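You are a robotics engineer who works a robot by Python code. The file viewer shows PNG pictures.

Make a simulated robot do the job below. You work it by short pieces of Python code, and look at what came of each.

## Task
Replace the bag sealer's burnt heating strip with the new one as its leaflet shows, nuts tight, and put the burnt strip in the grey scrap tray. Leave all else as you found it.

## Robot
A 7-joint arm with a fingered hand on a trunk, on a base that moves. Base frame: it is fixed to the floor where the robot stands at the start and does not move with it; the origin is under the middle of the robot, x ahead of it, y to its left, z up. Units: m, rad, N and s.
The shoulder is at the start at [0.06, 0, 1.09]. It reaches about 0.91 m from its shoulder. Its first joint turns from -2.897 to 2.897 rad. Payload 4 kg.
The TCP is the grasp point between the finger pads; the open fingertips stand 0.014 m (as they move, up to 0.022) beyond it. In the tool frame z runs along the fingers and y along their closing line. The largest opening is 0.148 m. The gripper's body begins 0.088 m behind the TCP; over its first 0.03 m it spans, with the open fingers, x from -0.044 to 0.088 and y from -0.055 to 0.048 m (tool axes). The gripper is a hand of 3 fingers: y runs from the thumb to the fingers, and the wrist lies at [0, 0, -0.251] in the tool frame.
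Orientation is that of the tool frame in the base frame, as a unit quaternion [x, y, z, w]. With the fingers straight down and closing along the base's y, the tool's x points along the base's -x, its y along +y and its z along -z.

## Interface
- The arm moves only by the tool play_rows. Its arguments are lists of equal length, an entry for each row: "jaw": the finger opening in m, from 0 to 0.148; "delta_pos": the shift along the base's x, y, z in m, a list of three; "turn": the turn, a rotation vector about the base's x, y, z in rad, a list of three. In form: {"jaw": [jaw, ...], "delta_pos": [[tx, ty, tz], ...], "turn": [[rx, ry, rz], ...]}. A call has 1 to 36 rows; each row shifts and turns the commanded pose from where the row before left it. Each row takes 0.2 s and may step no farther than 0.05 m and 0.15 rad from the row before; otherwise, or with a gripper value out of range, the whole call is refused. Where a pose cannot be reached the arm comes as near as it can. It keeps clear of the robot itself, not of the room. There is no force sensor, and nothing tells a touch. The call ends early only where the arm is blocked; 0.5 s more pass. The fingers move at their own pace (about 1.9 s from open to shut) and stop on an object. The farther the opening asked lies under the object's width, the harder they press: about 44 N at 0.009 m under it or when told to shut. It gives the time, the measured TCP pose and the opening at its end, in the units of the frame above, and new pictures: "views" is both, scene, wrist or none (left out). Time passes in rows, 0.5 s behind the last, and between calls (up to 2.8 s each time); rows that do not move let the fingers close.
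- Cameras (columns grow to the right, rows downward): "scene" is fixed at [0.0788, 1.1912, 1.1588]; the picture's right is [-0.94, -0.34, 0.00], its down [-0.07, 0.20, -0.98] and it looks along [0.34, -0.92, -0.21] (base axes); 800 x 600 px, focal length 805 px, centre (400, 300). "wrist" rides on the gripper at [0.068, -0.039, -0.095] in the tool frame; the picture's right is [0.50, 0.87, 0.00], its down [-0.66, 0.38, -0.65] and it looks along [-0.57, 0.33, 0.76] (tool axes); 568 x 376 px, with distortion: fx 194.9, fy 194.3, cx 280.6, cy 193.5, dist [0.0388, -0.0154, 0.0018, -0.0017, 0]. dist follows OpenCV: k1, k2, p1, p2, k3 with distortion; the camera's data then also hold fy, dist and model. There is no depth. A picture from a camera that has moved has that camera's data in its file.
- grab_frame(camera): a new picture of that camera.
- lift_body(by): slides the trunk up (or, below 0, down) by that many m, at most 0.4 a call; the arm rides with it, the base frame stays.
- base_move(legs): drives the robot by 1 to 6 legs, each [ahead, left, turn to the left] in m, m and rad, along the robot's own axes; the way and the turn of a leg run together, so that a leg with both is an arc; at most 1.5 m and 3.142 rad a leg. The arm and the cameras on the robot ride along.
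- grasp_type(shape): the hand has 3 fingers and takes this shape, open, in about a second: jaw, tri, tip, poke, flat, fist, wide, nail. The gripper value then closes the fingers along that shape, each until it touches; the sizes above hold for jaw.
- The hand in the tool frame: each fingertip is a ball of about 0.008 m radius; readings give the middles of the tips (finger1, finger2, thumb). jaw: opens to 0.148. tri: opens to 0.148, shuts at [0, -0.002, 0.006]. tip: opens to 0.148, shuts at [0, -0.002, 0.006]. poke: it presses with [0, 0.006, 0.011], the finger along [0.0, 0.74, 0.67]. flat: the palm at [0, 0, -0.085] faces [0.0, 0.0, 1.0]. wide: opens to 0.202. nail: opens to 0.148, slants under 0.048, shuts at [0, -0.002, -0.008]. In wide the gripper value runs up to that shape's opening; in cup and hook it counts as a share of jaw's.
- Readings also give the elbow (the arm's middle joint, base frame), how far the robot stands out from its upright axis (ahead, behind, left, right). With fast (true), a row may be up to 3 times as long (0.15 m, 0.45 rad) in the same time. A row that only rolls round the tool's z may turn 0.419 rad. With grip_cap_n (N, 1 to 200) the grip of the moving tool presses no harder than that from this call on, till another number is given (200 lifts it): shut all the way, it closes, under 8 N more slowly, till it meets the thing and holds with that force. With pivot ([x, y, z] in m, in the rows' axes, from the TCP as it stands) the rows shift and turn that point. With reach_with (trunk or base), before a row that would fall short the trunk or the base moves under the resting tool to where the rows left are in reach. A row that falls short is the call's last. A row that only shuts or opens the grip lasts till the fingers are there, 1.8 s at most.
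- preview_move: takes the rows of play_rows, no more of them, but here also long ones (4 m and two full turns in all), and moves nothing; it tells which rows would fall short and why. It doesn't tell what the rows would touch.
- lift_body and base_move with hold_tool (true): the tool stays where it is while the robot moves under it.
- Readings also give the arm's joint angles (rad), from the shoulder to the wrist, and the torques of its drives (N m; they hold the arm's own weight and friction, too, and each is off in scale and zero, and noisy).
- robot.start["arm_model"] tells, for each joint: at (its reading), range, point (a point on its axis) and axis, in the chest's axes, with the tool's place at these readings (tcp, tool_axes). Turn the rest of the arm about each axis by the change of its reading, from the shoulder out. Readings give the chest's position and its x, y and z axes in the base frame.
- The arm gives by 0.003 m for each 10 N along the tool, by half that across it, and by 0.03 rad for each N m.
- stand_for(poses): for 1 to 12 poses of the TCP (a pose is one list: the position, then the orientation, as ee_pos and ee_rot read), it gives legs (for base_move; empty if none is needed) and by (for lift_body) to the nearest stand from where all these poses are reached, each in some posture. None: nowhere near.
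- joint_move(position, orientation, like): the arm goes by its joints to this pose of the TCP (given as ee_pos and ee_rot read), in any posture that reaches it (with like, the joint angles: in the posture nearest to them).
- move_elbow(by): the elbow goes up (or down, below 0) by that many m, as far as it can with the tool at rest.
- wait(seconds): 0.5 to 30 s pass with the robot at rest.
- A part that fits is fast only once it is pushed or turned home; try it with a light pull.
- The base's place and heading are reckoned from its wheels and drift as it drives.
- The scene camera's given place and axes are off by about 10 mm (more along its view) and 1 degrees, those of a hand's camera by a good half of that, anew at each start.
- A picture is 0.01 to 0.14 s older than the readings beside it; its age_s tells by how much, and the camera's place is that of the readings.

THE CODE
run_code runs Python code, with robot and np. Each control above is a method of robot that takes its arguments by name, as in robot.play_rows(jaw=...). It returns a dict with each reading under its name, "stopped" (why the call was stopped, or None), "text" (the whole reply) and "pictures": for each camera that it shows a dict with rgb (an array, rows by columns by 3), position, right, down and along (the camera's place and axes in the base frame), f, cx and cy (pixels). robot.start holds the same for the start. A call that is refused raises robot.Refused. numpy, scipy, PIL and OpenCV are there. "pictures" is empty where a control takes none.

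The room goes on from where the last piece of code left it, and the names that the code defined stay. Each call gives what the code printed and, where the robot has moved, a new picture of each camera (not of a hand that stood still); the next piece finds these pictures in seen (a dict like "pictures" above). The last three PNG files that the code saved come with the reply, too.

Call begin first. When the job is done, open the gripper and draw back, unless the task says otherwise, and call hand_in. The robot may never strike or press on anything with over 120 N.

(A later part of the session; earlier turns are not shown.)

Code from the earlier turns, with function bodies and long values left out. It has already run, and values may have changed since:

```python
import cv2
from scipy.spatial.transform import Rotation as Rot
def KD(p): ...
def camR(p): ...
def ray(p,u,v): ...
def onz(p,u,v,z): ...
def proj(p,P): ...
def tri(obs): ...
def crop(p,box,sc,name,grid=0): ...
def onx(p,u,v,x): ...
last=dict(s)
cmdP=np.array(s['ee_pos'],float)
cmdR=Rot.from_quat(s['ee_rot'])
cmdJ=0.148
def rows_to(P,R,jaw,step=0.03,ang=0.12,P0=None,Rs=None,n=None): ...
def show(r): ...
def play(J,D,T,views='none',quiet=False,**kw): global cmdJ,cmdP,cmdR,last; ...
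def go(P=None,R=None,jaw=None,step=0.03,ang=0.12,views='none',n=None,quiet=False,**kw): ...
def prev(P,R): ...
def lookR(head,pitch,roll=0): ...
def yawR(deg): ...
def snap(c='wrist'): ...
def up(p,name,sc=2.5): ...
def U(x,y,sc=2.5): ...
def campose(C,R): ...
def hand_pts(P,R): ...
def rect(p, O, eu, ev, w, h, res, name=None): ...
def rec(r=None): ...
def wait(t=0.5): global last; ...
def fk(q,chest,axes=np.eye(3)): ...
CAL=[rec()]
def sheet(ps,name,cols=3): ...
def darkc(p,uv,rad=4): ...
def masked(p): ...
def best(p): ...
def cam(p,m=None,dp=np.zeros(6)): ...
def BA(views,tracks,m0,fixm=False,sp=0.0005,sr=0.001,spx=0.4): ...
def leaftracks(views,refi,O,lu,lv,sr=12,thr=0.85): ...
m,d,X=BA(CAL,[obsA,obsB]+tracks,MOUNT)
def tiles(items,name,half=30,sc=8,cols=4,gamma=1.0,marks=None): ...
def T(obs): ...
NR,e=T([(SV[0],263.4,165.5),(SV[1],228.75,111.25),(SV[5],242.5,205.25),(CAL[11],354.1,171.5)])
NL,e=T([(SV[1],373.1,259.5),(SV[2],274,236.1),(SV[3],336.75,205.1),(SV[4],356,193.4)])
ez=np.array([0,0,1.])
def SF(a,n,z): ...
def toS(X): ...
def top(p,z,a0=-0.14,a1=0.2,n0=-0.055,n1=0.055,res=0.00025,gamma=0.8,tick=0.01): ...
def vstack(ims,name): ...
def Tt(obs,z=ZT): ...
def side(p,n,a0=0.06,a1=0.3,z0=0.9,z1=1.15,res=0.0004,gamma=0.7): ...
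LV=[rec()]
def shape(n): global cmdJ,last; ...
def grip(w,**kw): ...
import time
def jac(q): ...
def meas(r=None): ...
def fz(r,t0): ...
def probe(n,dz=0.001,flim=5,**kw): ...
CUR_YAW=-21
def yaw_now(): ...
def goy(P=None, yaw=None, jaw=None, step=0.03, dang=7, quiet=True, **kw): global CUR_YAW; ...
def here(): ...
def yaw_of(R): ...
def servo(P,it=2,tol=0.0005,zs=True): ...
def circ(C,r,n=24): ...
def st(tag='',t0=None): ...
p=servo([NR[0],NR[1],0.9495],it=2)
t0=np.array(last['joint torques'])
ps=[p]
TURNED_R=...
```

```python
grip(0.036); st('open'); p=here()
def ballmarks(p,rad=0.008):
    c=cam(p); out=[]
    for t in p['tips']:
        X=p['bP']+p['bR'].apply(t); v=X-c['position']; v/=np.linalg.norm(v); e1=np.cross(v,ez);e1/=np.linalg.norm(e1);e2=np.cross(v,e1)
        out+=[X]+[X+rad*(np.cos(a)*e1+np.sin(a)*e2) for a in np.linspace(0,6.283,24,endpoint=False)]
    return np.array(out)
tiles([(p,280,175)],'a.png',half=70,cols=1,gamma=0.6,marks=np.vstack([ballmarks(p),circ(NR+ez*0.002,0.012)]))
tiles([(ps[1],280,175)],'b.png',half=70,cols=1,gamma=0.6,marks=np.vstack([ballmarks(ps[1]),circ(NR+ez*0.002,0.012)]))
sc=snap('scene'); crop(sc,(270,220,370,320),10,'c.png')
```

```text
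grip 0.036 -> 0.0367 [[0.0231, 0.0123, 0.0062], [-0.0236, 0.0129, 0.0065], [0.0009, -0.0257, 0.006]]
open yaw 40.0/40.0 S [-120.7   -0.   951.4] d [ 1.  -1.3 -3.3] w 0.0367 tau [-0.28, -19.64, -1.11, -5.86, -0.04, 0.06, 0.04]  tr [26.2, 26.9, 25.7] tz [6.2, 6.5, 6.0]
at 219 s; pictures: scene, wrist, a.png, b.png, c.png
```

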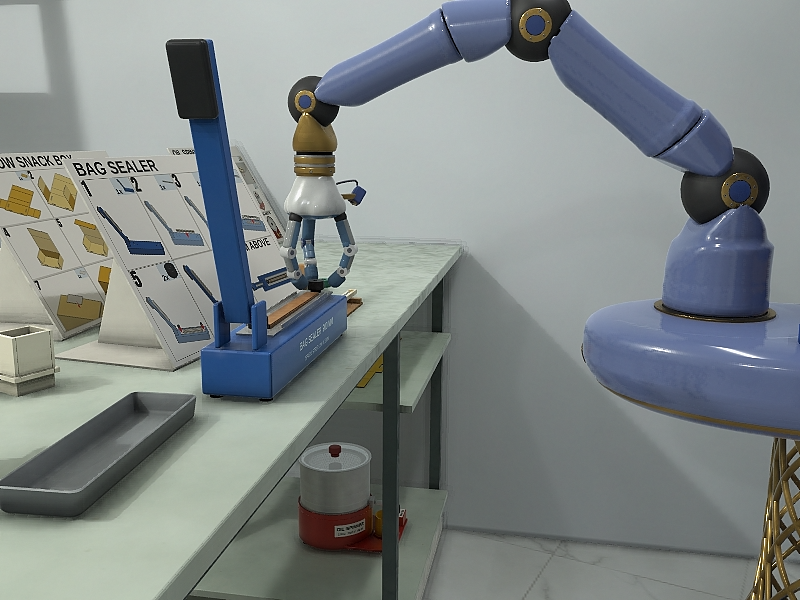

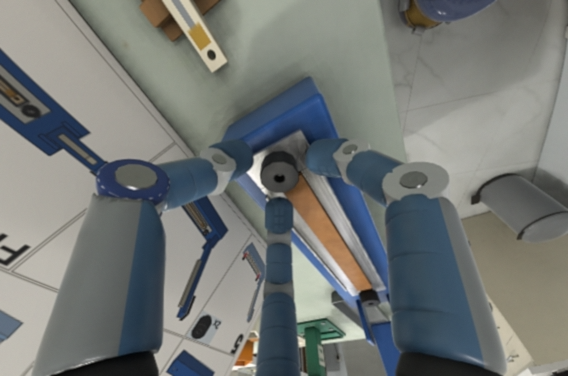

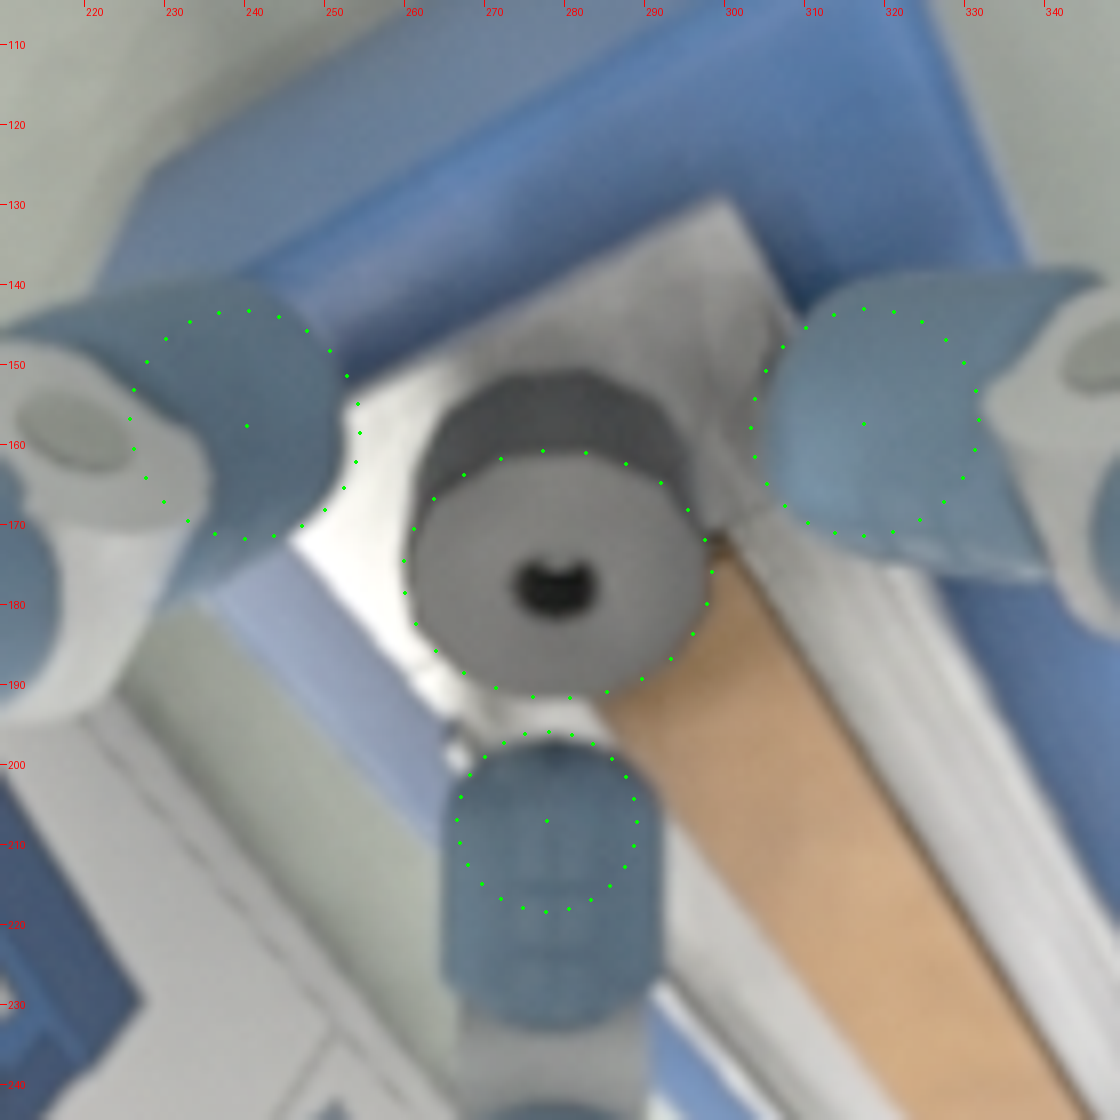

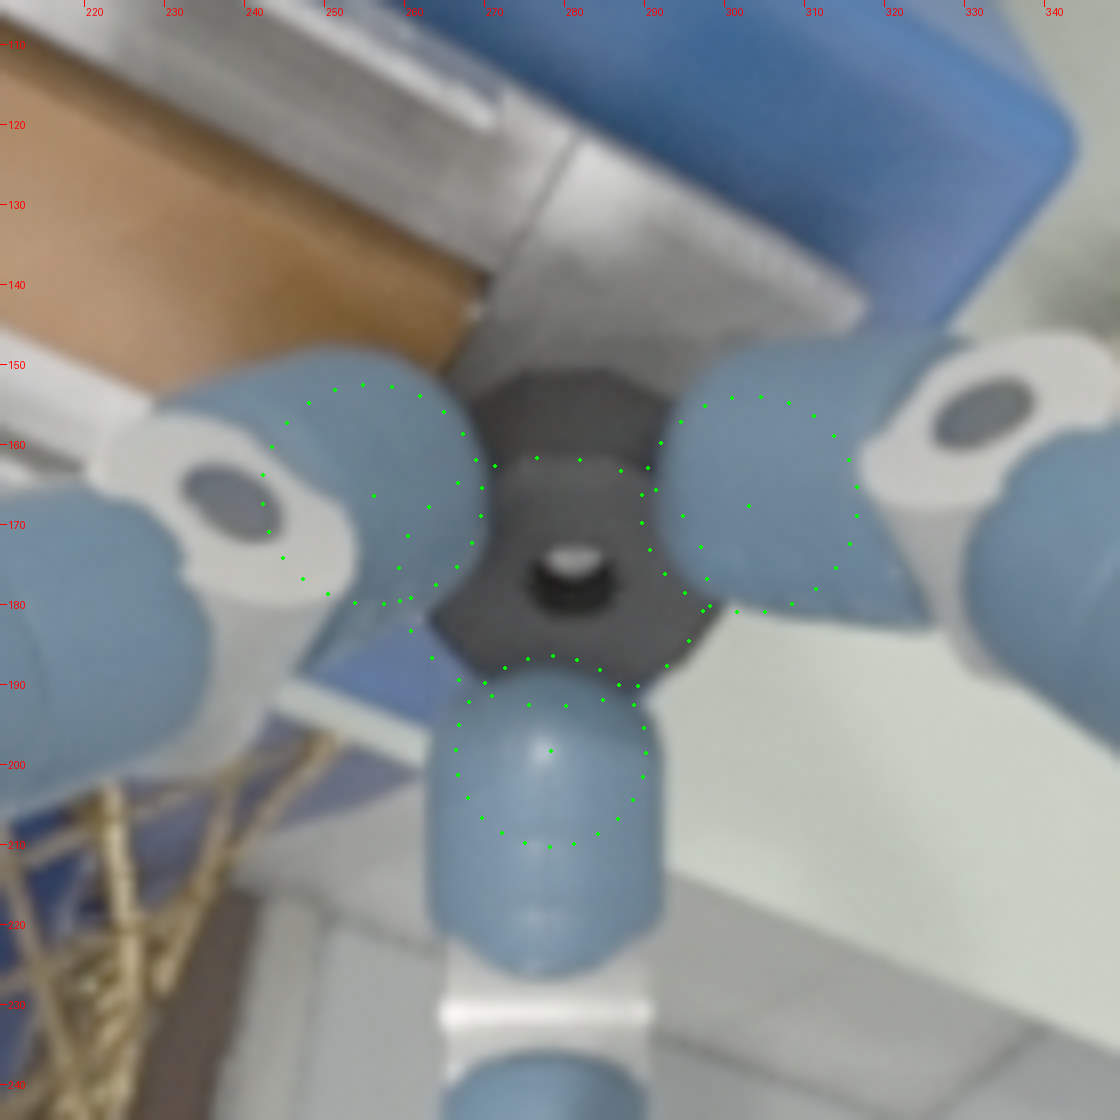

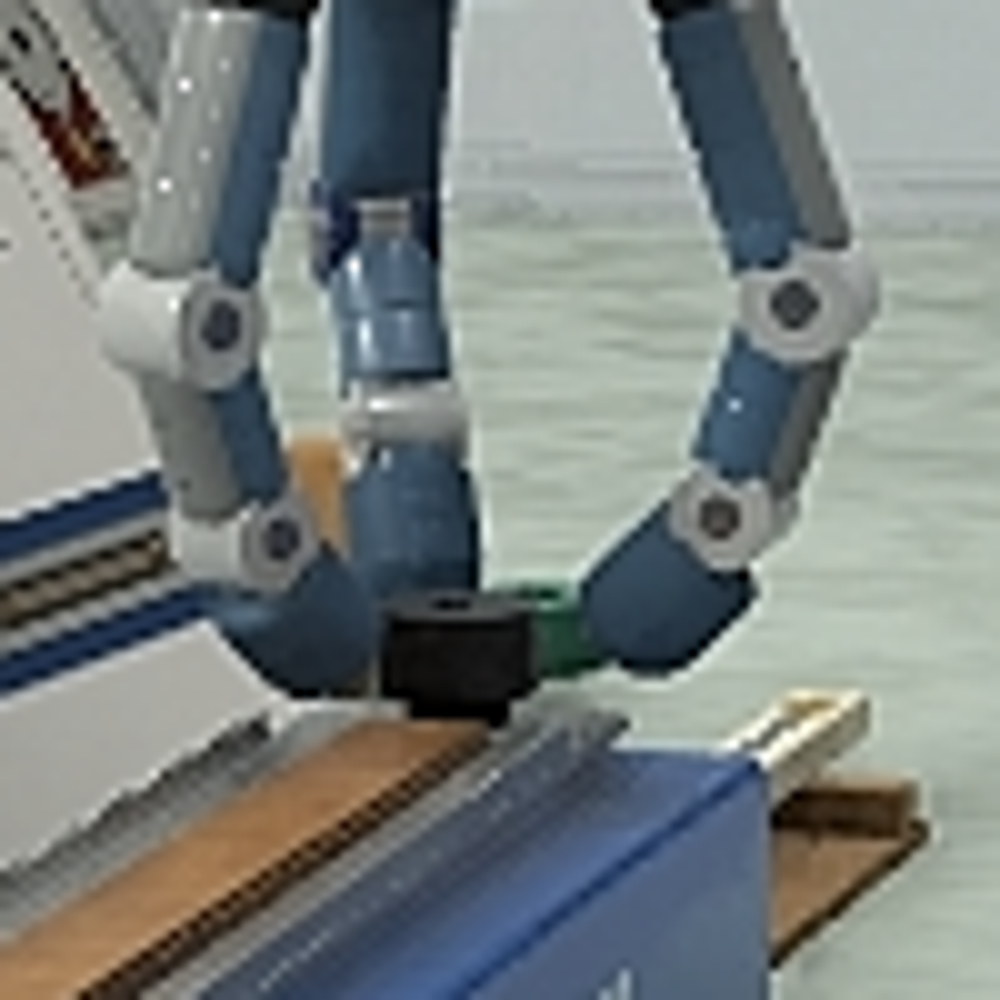

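```python
TURNED_R=750
goy(yaw=-200,dang=8)
p=servo([NR[0],NR[1],0.9468],it=2); st('before'); t0=np.array(last['joint torques'])
grip(0.0,grip_cap_n=20); st('gripped',t0); ps=[p]
goy(cmdP+ez*0.003); ps.append(here()); st('pull',t0)
for i in range(8):
    goy(cmdP+ez*0.0001,yaw=CUR_YAW+30,dang=6); ps.append(here()); st('turn %d'%(TURNED_R+30),t0); TURNED_R+=30
    if meas()[0][2]-cmdP[2]>-0.0015 and fz(last,t0)>-1.5: break
tiles([(p,280,175) for p in ps],'a.png',half=32,sc=6,cols=4,gamma=0.5)
```

```text
servo res mm [ 0.2 -0.3  0.5] off [-1.2  1.4  2.2] tilt [-0.0008  0.0003] yaw -200.12
before yaw -200.0/-200.1 S [-120.1    0.4  947.4] d [ 1.5 -1.  -2.1] w 0.0365 tau [-0.3, -19.4, -5.07, -3.99, 0.01, 0.05, 0.02]  tr [26.2, 26.9, 25.7] tz [6.2, 6.5, 6.0]
grip 0.0 -> 0.0203 [[0.0146, 0.0084, 0.0045], [-0.0147, 0.0091, 0.005], [0.0001, -0.0161, 0.0052]]
gripped yaw -200.0/-200.1 S [-119.8    0.5  945.9] d [ 1.5 -0.7 -3.6] w 0.0203 tau [-0.22, -20.37, -5.43, -3.88, -0.22, 0.34, -0.02] Fz -0.5 tr [16.8, 17.3, 16.1] tz [4.5, 5.0, 5.2]
pull yaw -200.0/-200.2 S [-119.8    1.   946.5] d [ 2.  -0.6 -6. ] w 0.0202 tau [-0.27, -23.07, -6.65, -4.95, -0.2, 0.46, -0.02] Fz -5.7 tr [16.8, 17.3, 16.1] tz [4.5, 5.0, 5.2]
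turn 780 yaw -170.0/-170.5 S [-119.8    0.6  947.1] d [ 1.6 -0.7 -5.4] w 0.0199 tau [-0.29, -23.5, -6.51, -5.71, -0.1, 0.11, 0.04] Fz -7.7 tr [15.8, 17.2, 16.1] tz [5.2, 5.9, 5.2]
turn 810 yaw -140.0/-140.4 S [-119.6    0.6  947.1] d [ 1.6 -0.4 -5.5] w 0.0198 tau [-0.25, -22.62, -5.69, -6.49, 0.18, -0.42, 0.03] Fz -8.7 tr [15.8, 17.0, 16.1] tz [5.2, 6.1, 5.2]
turn 840 yaw -110.0/-110.3 S [-119.8    0.2  947.5] d [ 1.2 -0.8 -5.3] w 0.0198 tau [0.1, -24.19, -5.33, -7.41, 0.07, -0.42, 0.01] Fz -11.5 tr [15.8, 17.0, 16.1] tz [5.2, 6.1, 5.2]
turn 870 yaw -80.0/-80.4 S [-119.6   -1.3  946.8] d [-0.3 -0.8 -6. ] w 0.0205 tau [-0.34, -22.76, -3.92, -7.43, 0.29, -0.33, -0.01] Fz -10.3 tr [15.8, 17.0, 16.6] tz [5.2, 6.1, 5.0]
turn 900 yaw -50.0/-50.0 S [-119.    -0.4  947.2] d [ 0.5 -0.1 -5.8] w 0.0205 tau [-0.42, -23.77, -3.53, -8.67, 0.44, -1.19, -0.01] Fz -13.7 tr [15.3, 17.0, 16.6] tz [5.1, 6.1, 5.0]
turn 930 yaw -20.0/-20.5 S [-120.1   -0.4  947. ] d [ 0.6 -1.1 -6.1] w 0.0203 tau [-0.54, -22.88, -2.33, -7.83, 0.29, -0.35, 0.02] Fz -10.8 tr [16.6, 17.0, 16.6] tz [5.2, 6.1, 5.0]
turn 960 yaw 10.0/9.9 S [-120.2    0.4  947.9] d [ 1.5 -1.1 -5.3] w 0.0204 tau [-1.29, -23.92, -1.18, -8.97, 0.59, -0.96, 0.0] Fz -13.9 tr [16.6, 17.0, 16.6] tz [5.2, 6.1, 5.0]
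turn 990 yaw 40.0/39.7 S [-119.7    0.6  948.3] d [ 1.6 -0.6 -5. ] w 0.0204 tau [-1.51, -22.98, -0.12, -7.76, 0.56, -0.25, -0.01] Fz -10.4 tr [16.6, 17.0, 16.6] tz [5.2, 6.1, 5.0]
at 247 s; pictures: scene, wrist, a.png
```

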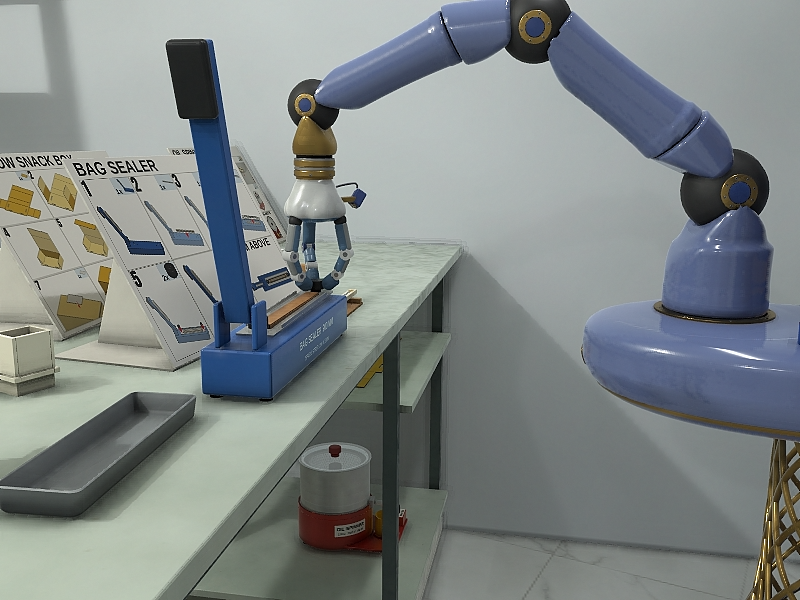

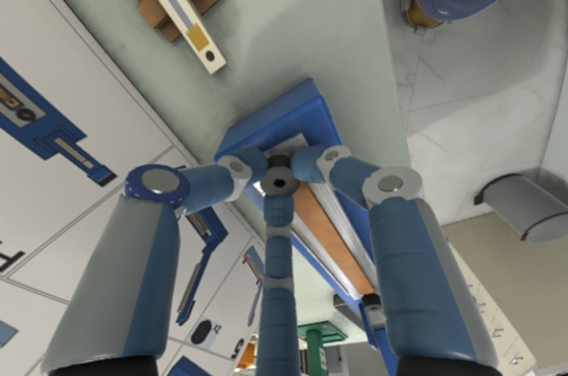

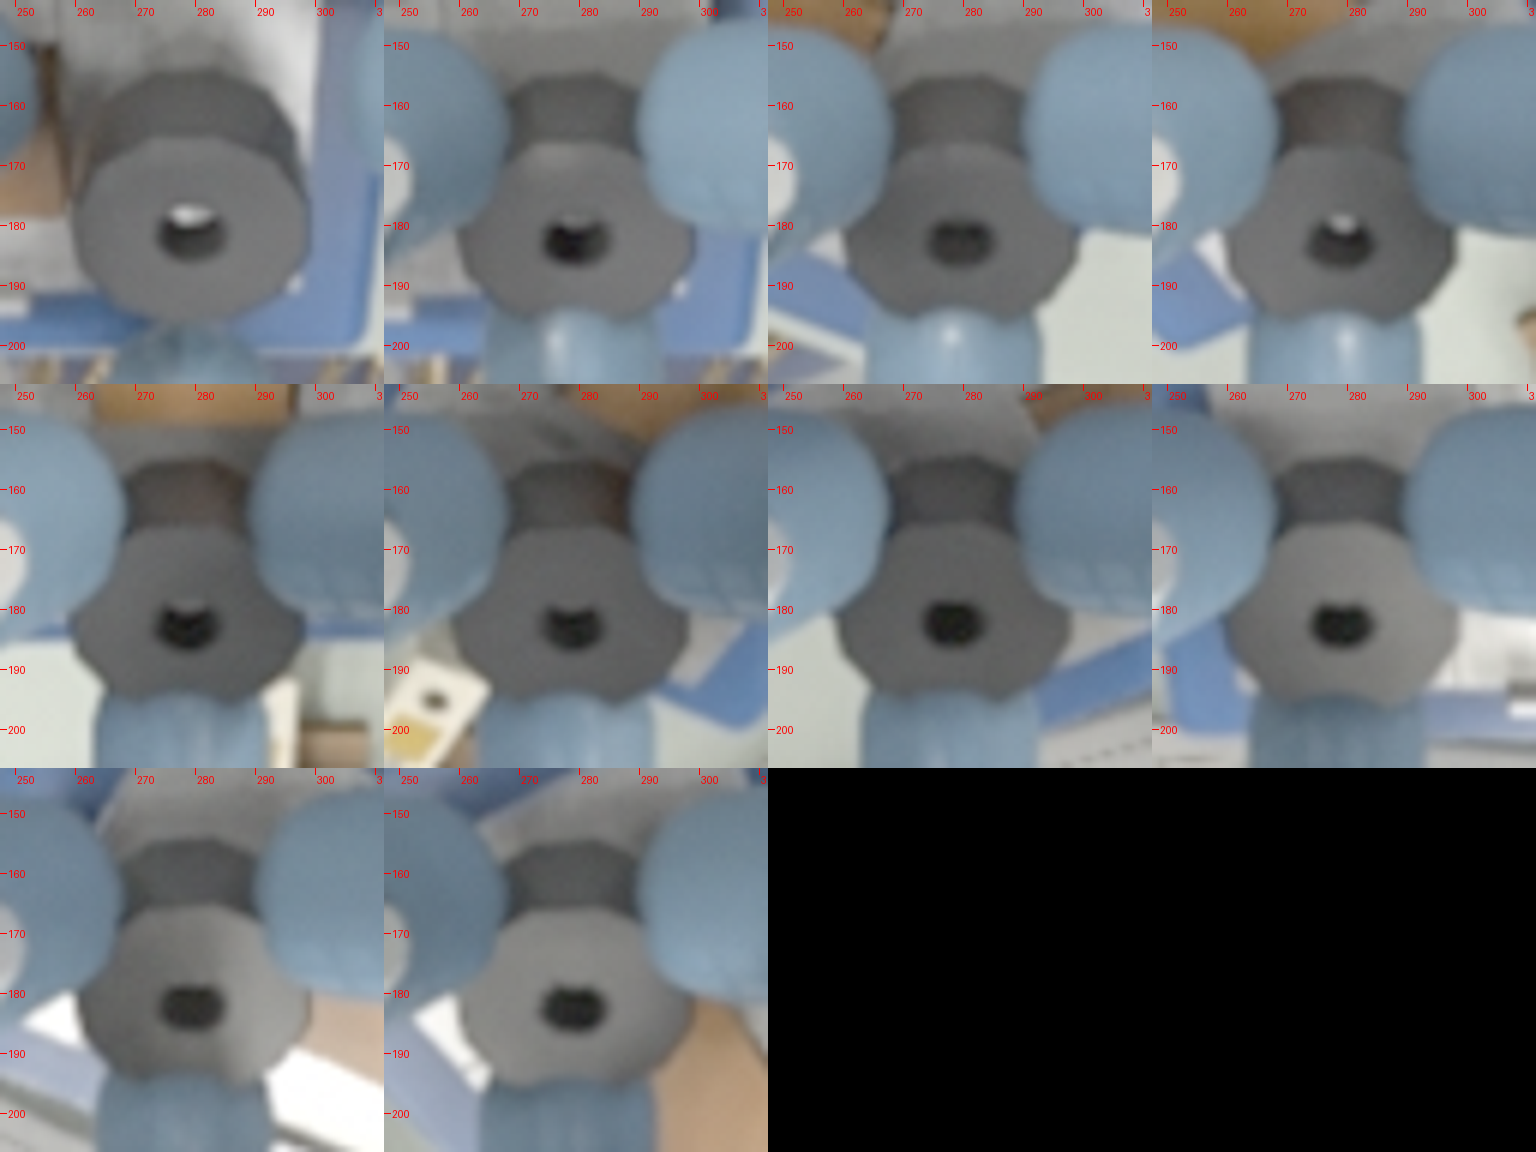

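```python
def nutfit(p,guess,show=None):
    # fit the nut's top-face height and axis from its outline (far half + sides) in an open-hand picture
    c=cam(p); g=cv2.GaussianBlur(p['rgb'].astype('f4').mean(2),(0,0),0.6)
    u,v=proj(c,guess)[0]; u0,v0=int(round(u)),int(round(v))
    w=g[v0-9:v0+10,u0-9:u0+10]; med=np.median(np.r_[w[0],w[-1],w[:,0],w[:,-1]])
    dev=np.abs(w-med); dk=np.clip(med-w,0,None)
    m=dk>0.4*dk.max(); yy,xx=np.mgrid[-9:10,-9:10]
    uc=u0+(xx*dk*m).sum()/(dk*m).sum()
    col=dk[:,int(round(uc))-u0+8:int(round(uc))-u0+11].mean(1); j=col.argmax(); k=j
    while k<18 and col[k+1]>col[j]/2: k+=1
    vb=v0-9+k+((col[k]-col[j]/2)/(col[k]-col[k+1]) if k<18 else 0)
    return uc,vb-4.6
def nutz(p,xy,zg):
    u,v=nutfit(p,[xy[0],xy[1],zg]); o,d=ray(cam(p),u,v); t=(np.array(xy[:2])-o[:2])@d[:2]/(d[:2]@d[:2]); X=o+t*d
    return X[2],np.linalg.norm(X[:2]-xy[:2])
print(nutz(ps[0],NR,0.945))
tt=time.time(); zn=0.946; FREE=False
goy(cmdP-ez*0.003)
for k in range(3):
    grip(0.034); goy(yaw=-220,dang=15)
    p=servo([NR[0],NR[1],max(0.9468,zn+0.0005)],it=1); t0=np.array(last['joint torques']); d0=meas()[0][2]-cmdP[2]
    zn,e=nutz(p,NR,zn); print('turned',TURNED_R,'nut top %.4f'%zn,round(e,4)); ps=[p]
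    grip(0.0,grip_cap_n=20); goy(cmdP+ez*0.0025)
    for i in range(6):
        goy(cmdP+ez*0.0001,yaw=CUR_YAW+45,dang=9); TURNED_R+=45
        P,_=meas(); F=fz(last,t0); print('   ',TURNED_R,'z %.1f d %.1f F %.1f w %.4f'%(P[2]*1e3,(P[2]-cmdP[2]-d0)*1e3,F,last['grip_width']))
    for i in range(3):
        if fz(last,t0)<-7: break
        goy(cmdP+ez*0.0015); st('pull',t0)
    if fz(last,t0)>-4: FREE=True; break
    goy(cmdP-ez*0.003)
ps.append(here()); print(FREE,time.time()-tt)
tiles([(p,280,175) for p in ps],'a.png',half=32,sc=6,cols=4,gamma=0.5)
```

```text
(np.float64(0.9452362822160211), np.float64(0.0006077940100585416))
grip 0.034 -> 0.0345 [[0.0211, 0.0115, 0.0057], [-0.0202, 0.012, 0.006], [0.0004, -0.0247, 0.0066]]
servo res mm [-0.1  0.1  0.5] off [-0.4 -0.   4. ] tilt [0.0018 0.0059] yaw -219.95
turned 990 nut top 0.9459 0.0005
grip 0.0 -> 0.021 [[0.0156, 0.0087, 0.0047], [-0.0132, 0.0078, 0.006], [0.0004, -0.018, 0.0044]]
    1035 z 947.7 d -2.5 F -11.2 w 0.0207
    1080 z 948.0 d -2.3 F -11.9 w 0.0205
    1125 z 948.2 d -2.3 F -13.0 w 0.0206
    1170 z 948.8 d -1.8 F -10.8 w 0.0204
    1215 z 948.0 d -2.6 F -11.3 w 0.0202
    1260 z 948.6 d -2.1 F -10.3 w 0.0201
grip 0.034 -> 0.0358 [[0.0218, 0.0133, 0.0053], [-0.022, 0.0134, 0.006], [-0.0001, -0.0247, 0.0049]]
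servo res mm [-0.1 -0.3 -0.9] off [-1.5  0.3  4.8] tilt [0.0002 0.0021] yaw -220.15
turned 1260 nut top 0.9449 0.0001
grip 0.0 -> 0.0217 [[0.0137, 0.008, 0.0045], [-0.0145, 0.0083, 0.0046], [0.0002, -0.0167, 0.0053]]
    1305 z 950.9 d 2.1 F -1.4 w 0.0216
    1350 z 949.4 d 0.5 F -2.7 w 0.0217
    1395 z 949.2 d 0.1 F -2.9 w 0.0218
    1440 z 950.0 d 0.8 F -1.4 w 0.0218
    1485 z 949.9 d 0.7 F -2.8 w 0.0221
    1530 z 949.2 d -0.1 F -2.1 w 0.0221
pull yaw 50.0/50.1 S [-119.7    0.7  949.3] d [ 2.1  0.5 -6. ] w 0.0215 tau [0.4, -20.19, -1.47, -5.23, -0.28, 0.79, 0.02] Fz -3.7 tr [16.3, 16.0, 17.2] tz [5.3, 5.5, 4.6]
pull yaw 50.0/50.1 S [-119.2    0.   951. ] d [ 1.4  0.9 -5.7] w 0.0211 tau [0.27, -20.68, -1.56, -5.52, -0.36, 0.76, 0.01] Fz -4.7 tr [16.3, 16.0, 17.2] tz [5.3, 5.5, 4.6]
pull yaw 50.0/50.1 S [-119.6    0.7  953.9] d [ 2.1  0.6 -4.4] w 0.0212 tau [0.15, -20.21, -1.28, -5.18, -0.28, 0.66, 0.01] Fz -3.6 tr [16.3, 16.0, 17.2] tz [5.3, 5.5, 4.6]
True 48.27066683769226
at 287 s; pictures: scene, wrist, a.png
```

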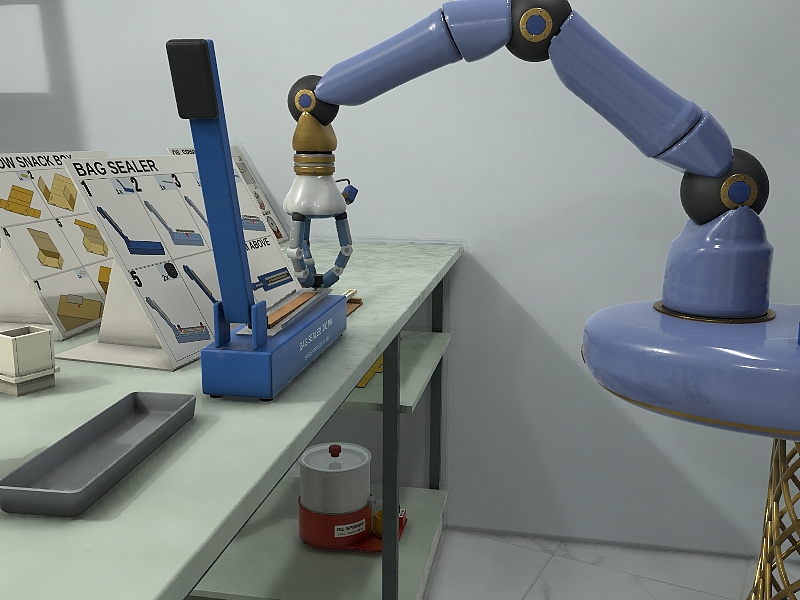

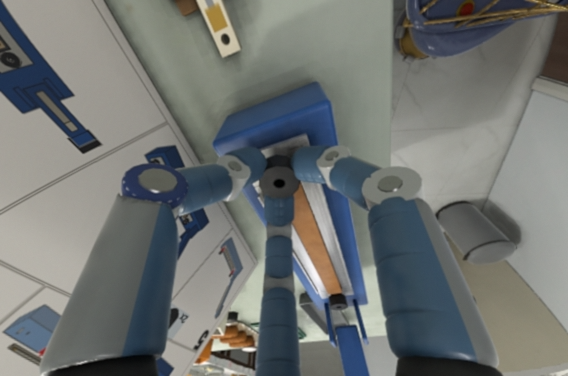

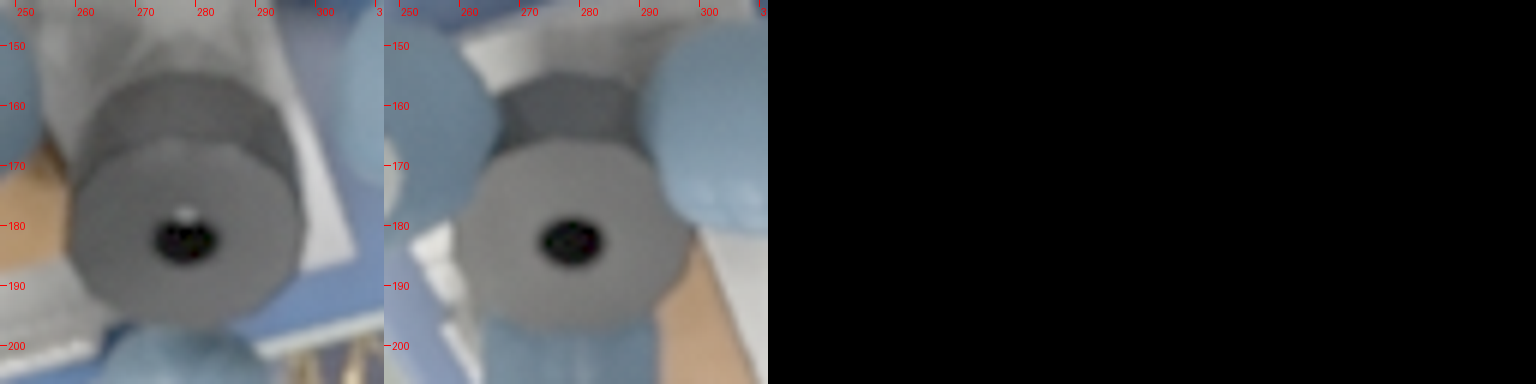

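```python
for i in range(9):
    goy(cmdP+ez*0.0025); st('lift',t0)
    if fz(last,t0)<-12: break
p=here(); sc=snap('scene'); crop(sc,(270,220,370,320),8,'a.png'); tiles([(p,280,160)],'b.png',half=60,sc=6,cols=1,gamma=0.6)
```

```text
lift yaw 50.0/50.1 S [-119.8    0.4  955.6] d [ 1.9  0.4 -5.2] w 0.0223 tau [0.13, -20.19, -1.44, -5.27, -0.28, 0.69, 0.02] Fz -3.8 tr [16.3, 16.0, 17.2] tz [5.3, 5.5, 4.3]
lift yaw 50.0/49.8 S [-119.8   -1.2  958.2] d [ 0.3  0.1 -5. ] w 0.0221 tau [-0.65, -19.99, -1.03, -5.62, -0.09, 0.0, 0.05] Fz -4.6 tr [16.3, 16.9, 17.2] tz [5.3, 4.9, 4.3]
lift yaw 50.0/49.9 S [-121.3   -0.4  961.5] d [ 1.4 -1.2 -4.2] w 0.0221 tau [-0.18, -19.34, -1.0, -5.95, -0.02, 0.04, 0.03] Fz -5.0 tr [16.3, 16.9, 17.2] tz [5.3, 4.9, 4.3]
lift yaw 50.0/49.9 S [-121.5   -1.4  964. ] d [ 0.4 -1.6 -4.2] w 0.0214 tau [-0.21, -19.16, -1.01, -6.08, -0.02, 0.12, 0.02] Fz -5.2 tr [16.3, 16.9, 16.6] tz [5.3, 4.9, 5.0]
lift yaw 50.0/49.9 S [-119.3   -0.1  966.3] d [ 1.3  0.7 -4.4] w 0.0217 tau [-0.11, -19.56, -1.02, -5.79, -0.03, 0.02, 0.03] Fz -4.7 tr [16.3, 16.9, 16.6] tz [5.3, 4.9, 5.0]
lift yaw 50.0/49.9 S [-121.    -1.8  968.2] d [-0.1 -1.2 -5.1] w 0.0217 tau [-0.18, -20.34, -1.06, -6.07, -0.1, 0.1, 0.06] Fz -5.8 tr [16.3, 16.9, 16.6] tz [5.3, 4.9, 5.0]
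lift yaw 50.0/49.9 S [-120.    -0.9  970.5] d [ 0.6 -0.  -5.2] w 0.0217 tau [0.05, -19.23, -1.01, -6.06, -0.05, 0.13, -0.02] Fz -5.2 tr [16.3, 16.0, 16.6] tz [5.3, 4.5, 5.0]
lift yaw 50.0/49.9 S [-119.7   -0.2  971.8] d [ 1.3  0.4 -6.5] w 0.0217 tau [-0.33, -19.96, -0.97, -5.76, -0.04, 0.06, 0.0] Fz -4.9 tr [16.3, 16.0, 16.6] tz [5.3, 4.5, 5.0]
lift yaw 50.0/49.9 S [-119.8   -0.9  976.2] d [ 0.6  0.2 -4.5] w 0.0217 tau [-0.19, -19.17, -1.1, -5.96, -0.02, 0.03, 0.03] Fz -5.0 tr [16.3, 16.0, 16.6] tz [5.3, 4.5, 5.0]
at 294 s; pictures: scene, wrist, a.png, b.png
```

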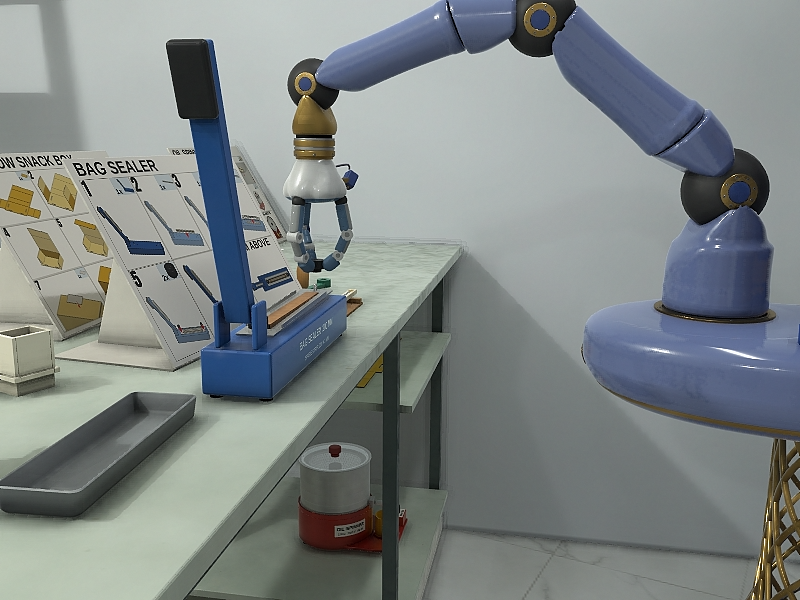

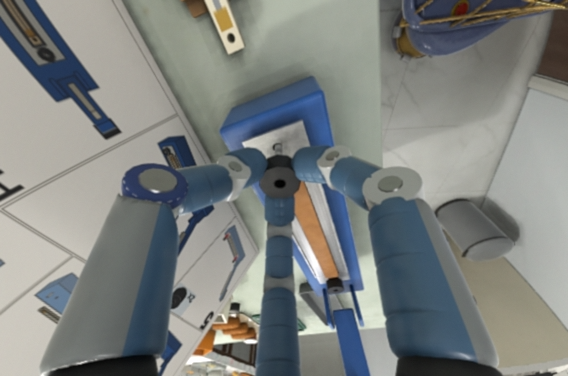

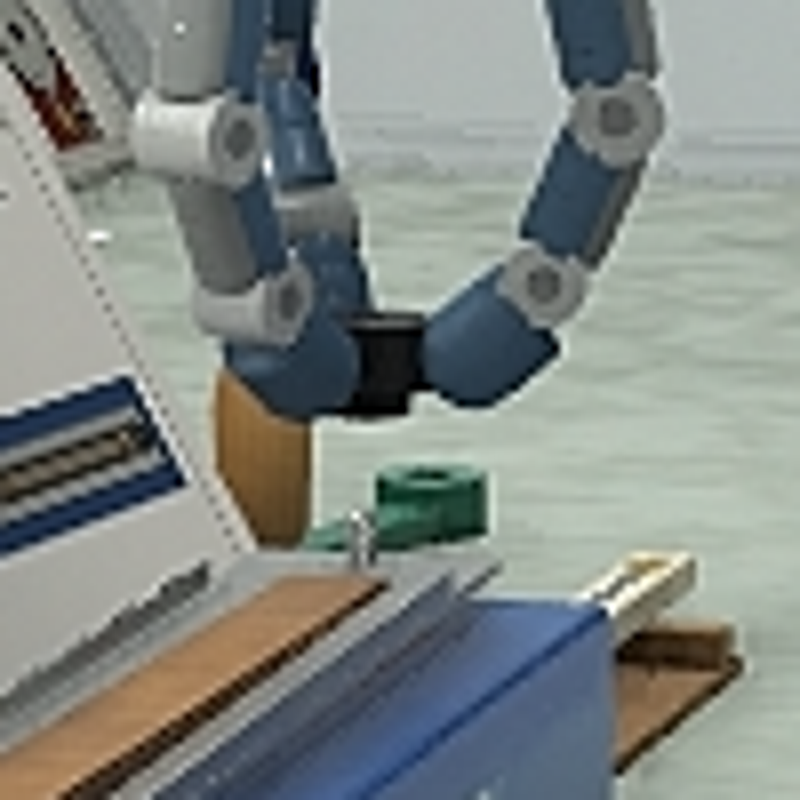

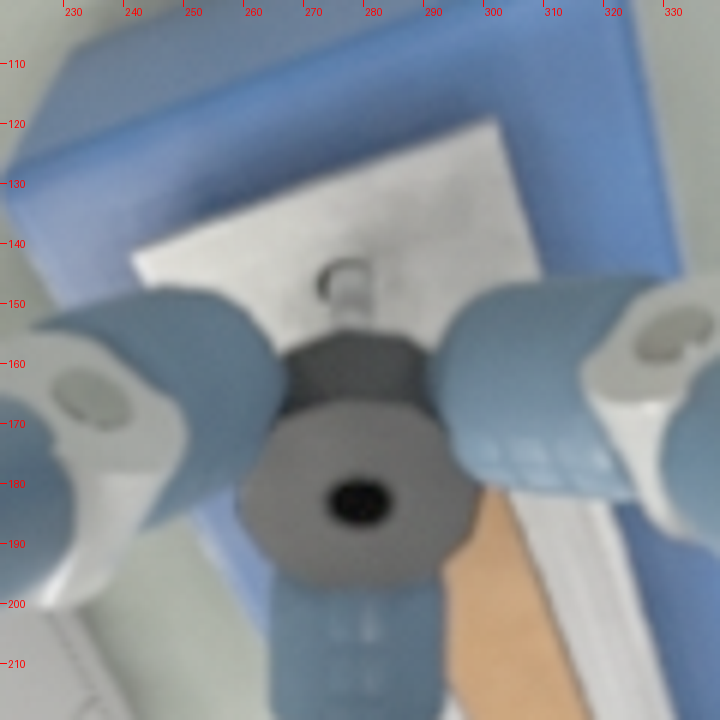

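```python
print(T([(CAL[0],197,128),(CAL[9],203,175),(CAL[10],198,117),(CAL[6],238,168)]))
print(T([(CAL[0],366,128),(CAL[9],338,175),(CAL[10],342,117),(CAL[6],383,136)]))
print('leaf corner',T([(CAL[0],256,199),(CAL[10],252,172),(CAL[11],188,183),(CAL[6],294,213)]))
ZB=0.86
vstack([top(p,ZB,a0=-0.7,a1=0.7,n0=-0.15,n1=0.3,res=0.001,tick=0.05) for p in (CAL[6],CAL[10],LV[0],LV[1])],'a.png')
```

```text
(array([ 0.644 , -0.1087,  0.8632]), [0.0003, 0.0004, 0.0009, 0.001])
(array([0.6193, 0.0368, 0.8643]), [0.0008, 0.001, 0.001, 0.001])
leaf corner (array([ 0.7225, -0.0509,  0.8623]), [0.0003, 0.001, 0.0011, 0.0003])
at 294 s; pictures: a.png
```

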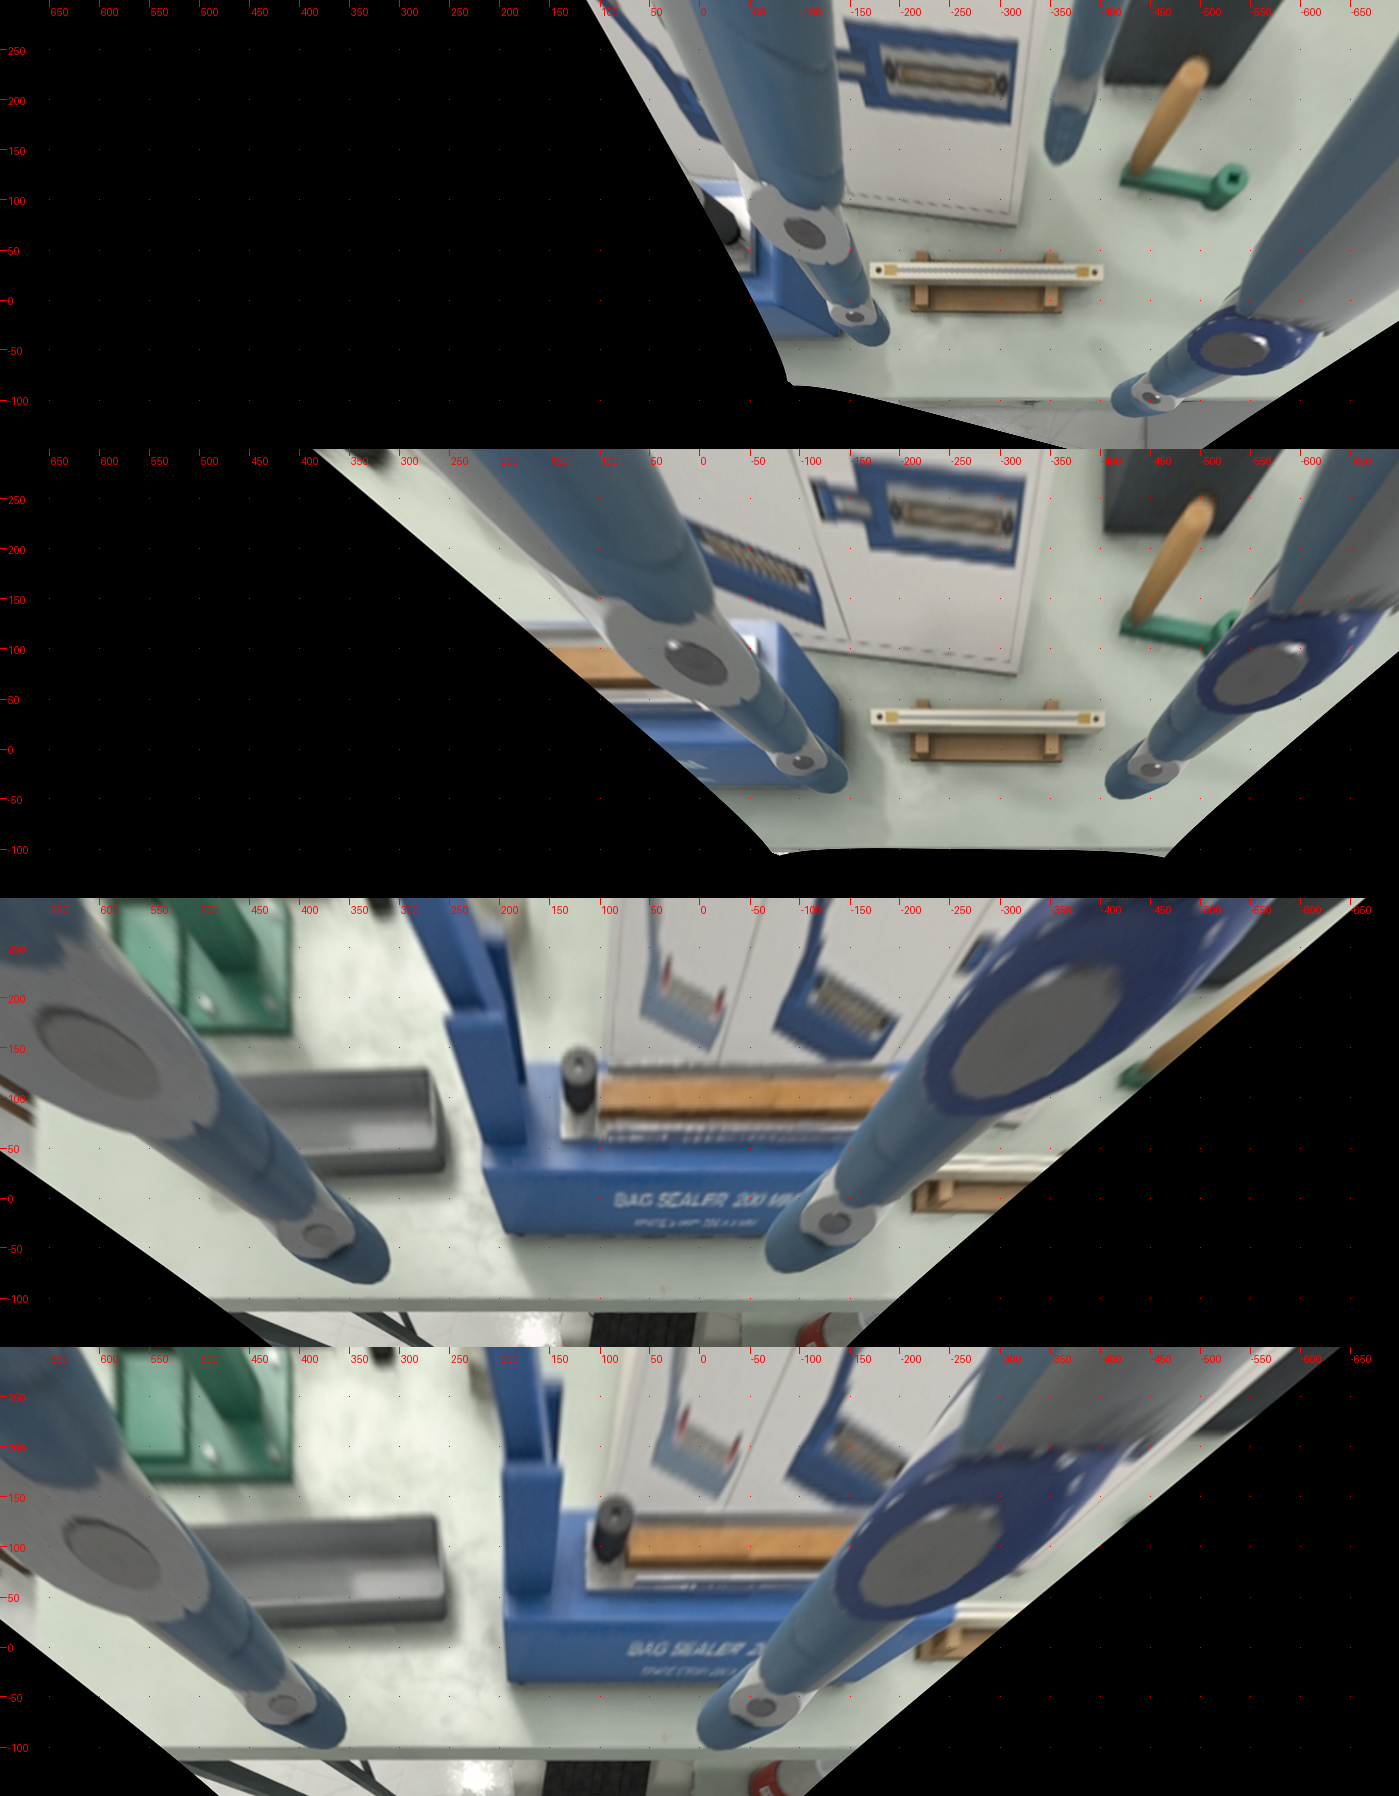

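```python
goy(cmdP+ez*0.04,step=0.015)
goy([0.45,0.10,1.03],-21,step=0.025,dang=8,quiet=False)
r=robot.base_move(legs=[[0.125,0.03,0.0]]); last=r; print(r['text'])
wait(1); cmdP=np.array(last['ee_pos']); 
```

```text
t 297.9 pos [0.4478 0.1005 1.024 ] err mm [-2.2  0.5 -6. ] rerr [-0.005 -0.003 -0.006] w 0.0216 stop None
   q [-0.689, 0.234, -0.501, 1.909, 0.126, 1.028, -1.065] tau [0.09, -10.94, -0.53, -5.56, 0.05, 0.14, 0.0] elbow [0.1568, 0.0568, 1.4102]
clock: 300.1
ee_pos: [0.5706, 0.1311, 1.0247]
ee_rot: [0.181, 0.983, -0.002, 0.001]
grip_width: 0.0216
shape: jaw
fingertips: [[0.0147, 0.008, 0.0049], [-0.0142, 0.0099, 0.0054], [0.0, -0.0166, 0.005]]
joint angles: [-0.688, 0.236, -0.501, 1.906, 0.127, 1.031, -1.068]
joint torques: [-0.24, -11.11, -0.71, -5.57, -0.04, 0.11, 0.02]
elbow: [0.2783, 0.0862, 1.4097]
trunk travel left (down, up): [-0.525, 0.065]
robot x, y, heading: [0.1219, 0.0265, 0.006]
stands out: [0.509, 0.321, 0.341, 0.294]
chest position: [0.1219, 0.0294, 1.0906]
chest axes: [[1.0, 0.0031, 0.0], [-0.0031, 1.0, -0.0001], [0.0, 0.0001, 1.0]]
at 301 s; pictures: scene, wrist
```

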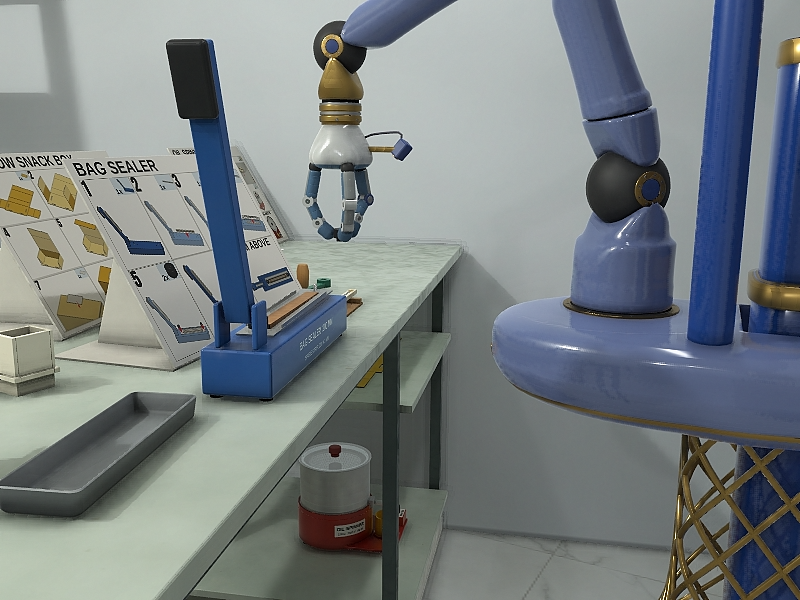

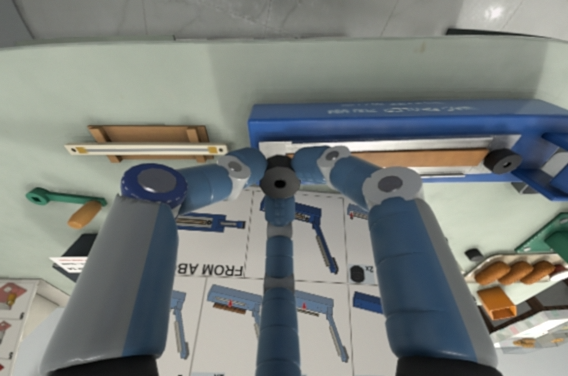

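```python
CH=[]; 
def chest_avg(): return np.mean(CH[-40:],0)
CHEAD=0.0031
_fk0=fk
def fk(q,chest,axes=None):
    P,R=_fk0(q,[0,0,0]); Rz=Rot.from_euler('z',CHEAD)
    c=np.array(chest,float)
    if len(CH)>5 and np.abs(c-chest_avg()).max()<0.003: c=chest_avg()
    return c+Rz.apply(P),Rz*R
LOG=[]
def wait(t=0.5):
    global last
    last=robot.wait(seconds=t); CH.append(last['chest position']); LOG.append(last); return last
def raw(d,rv=(0,0,0)):
    global last
    last=robot.play_rows(jaw=[cmdJ],delta_pos=[list(map(float,d))],turn=[list(map(float,rv))],views='none')
    if last['stopped']: print('STOP',last['stopped'])
def servo(P=None,it=2,tol=0.0005,rtol=0.003,zs=True,verbose=True):
    # corrects the robot's aim so that the measured pose equals my intended one
    if P is not None and np.linalg.norm(np.array(P)-cmdP)>1e-6: goy(P,step=0.01)
    for i in range(it+1):
        p=here(); e=cmdP-p['bP']; rv=(cmdR*p['bR'].inv()).as_rotvec()
        if not zs: e[2]=0
        if i==it or (np.linalg.norm(e)<tol and np.linalg.norm(rv)<rtol): break
        raw(e,rv if np.linalg.norm(rv)>rtol else (0,0,0))
    if verbose: print('servo res mm',np.round(-e*1e3,1),'rot',np.round(-rv,4))
    return p
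cmdR=yawR(CUR_YAW)
RV=[]
for P,y in [([0.60,0.12,1.0],-21),([0.63,-0.03,0.97],-21),([0.63,-0.05,0.97],-60),([0.60,0.1,1.0],20),([0.58,0.24,1.0],-10)]:
    goy(P,y); RV.append(servo(it=1)); print(last['chest axes'][0],last['chest position'],np.round((RV[-1]['P']-fk(RV[-1]['q'],RV[-1]['chest'])[0])*1e3,1),(RV[-1]['R']*fk(RV[-1]['q'],RV[-1]['chest'])[1].inv()).as_rotvec())
HA,HB=X[0],X[1]
HA=np.array([0.6412,0.0621,0.8812]);HB=np.array([0.6728,-0.1262,0.8813])
it=[]
for p in RV:
    for Q in (HA,HB,NL):
        u,v=proj(cam(p),Q)[0]
        if 10<u<558 and 10<v<366: it.append((p,u,v))
tiles(it,'a.png',half=20,sc=7,cols=6,gamma=0.7,marks=np.array([HA,HB,NL]))
```

```text
servo res mm [ 0.7 -0.6 -1.1] rot [-0.0034 -0.0012  0.0018]
[1.0, 0.0031, -0.0001] [0.1218, 0.0294, 1.0906] [ 1.2 -0.1 -1.2] [-0.0008 -0.0014  0.0013]
servo res mm [ 0.7  0.1 -0.2] rot [0.005  0.0023 0.0011]
[1.0, 0.0031, -0.0001] [0.1219, 0.0294, 1.0905] [ 0.4 -0.5 -0.9] [-0.0019 -0.0021 -0.001 ]
servo res mm [-1.1 -0.5 -0.9] rot [ 0.0005  0.0021 -0.0024]
[1.0, 0.0031, -0.0001] [0.1219, 0.0294, 1.0908] [-0.2  0.2 -1.2] [-0.0014  0.0001 -0.0011]
servo res mm [-0.3  0.7 -1.4] rot [-0.0008 -0.0025  0.0016]
[1.0, 0.0031, -0.0001] [0.1218, 0.0294, 1.0908] [ 0.4  1.2 -1. ] [-0.     -0.0024 -0.0018]
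servo res mm [-0.4 -0.3  0.6] rot [-0.0052 -0.0008  0.0003]
[1.0, 0.0031, -0.0001] [0.1218, 0.0294, 1.0909] [-0.2 -0.3 -0.1] [ 0.0016 -0.0017 -0.0011]
at 318 s; pictures: scene, wrist, a.png
```

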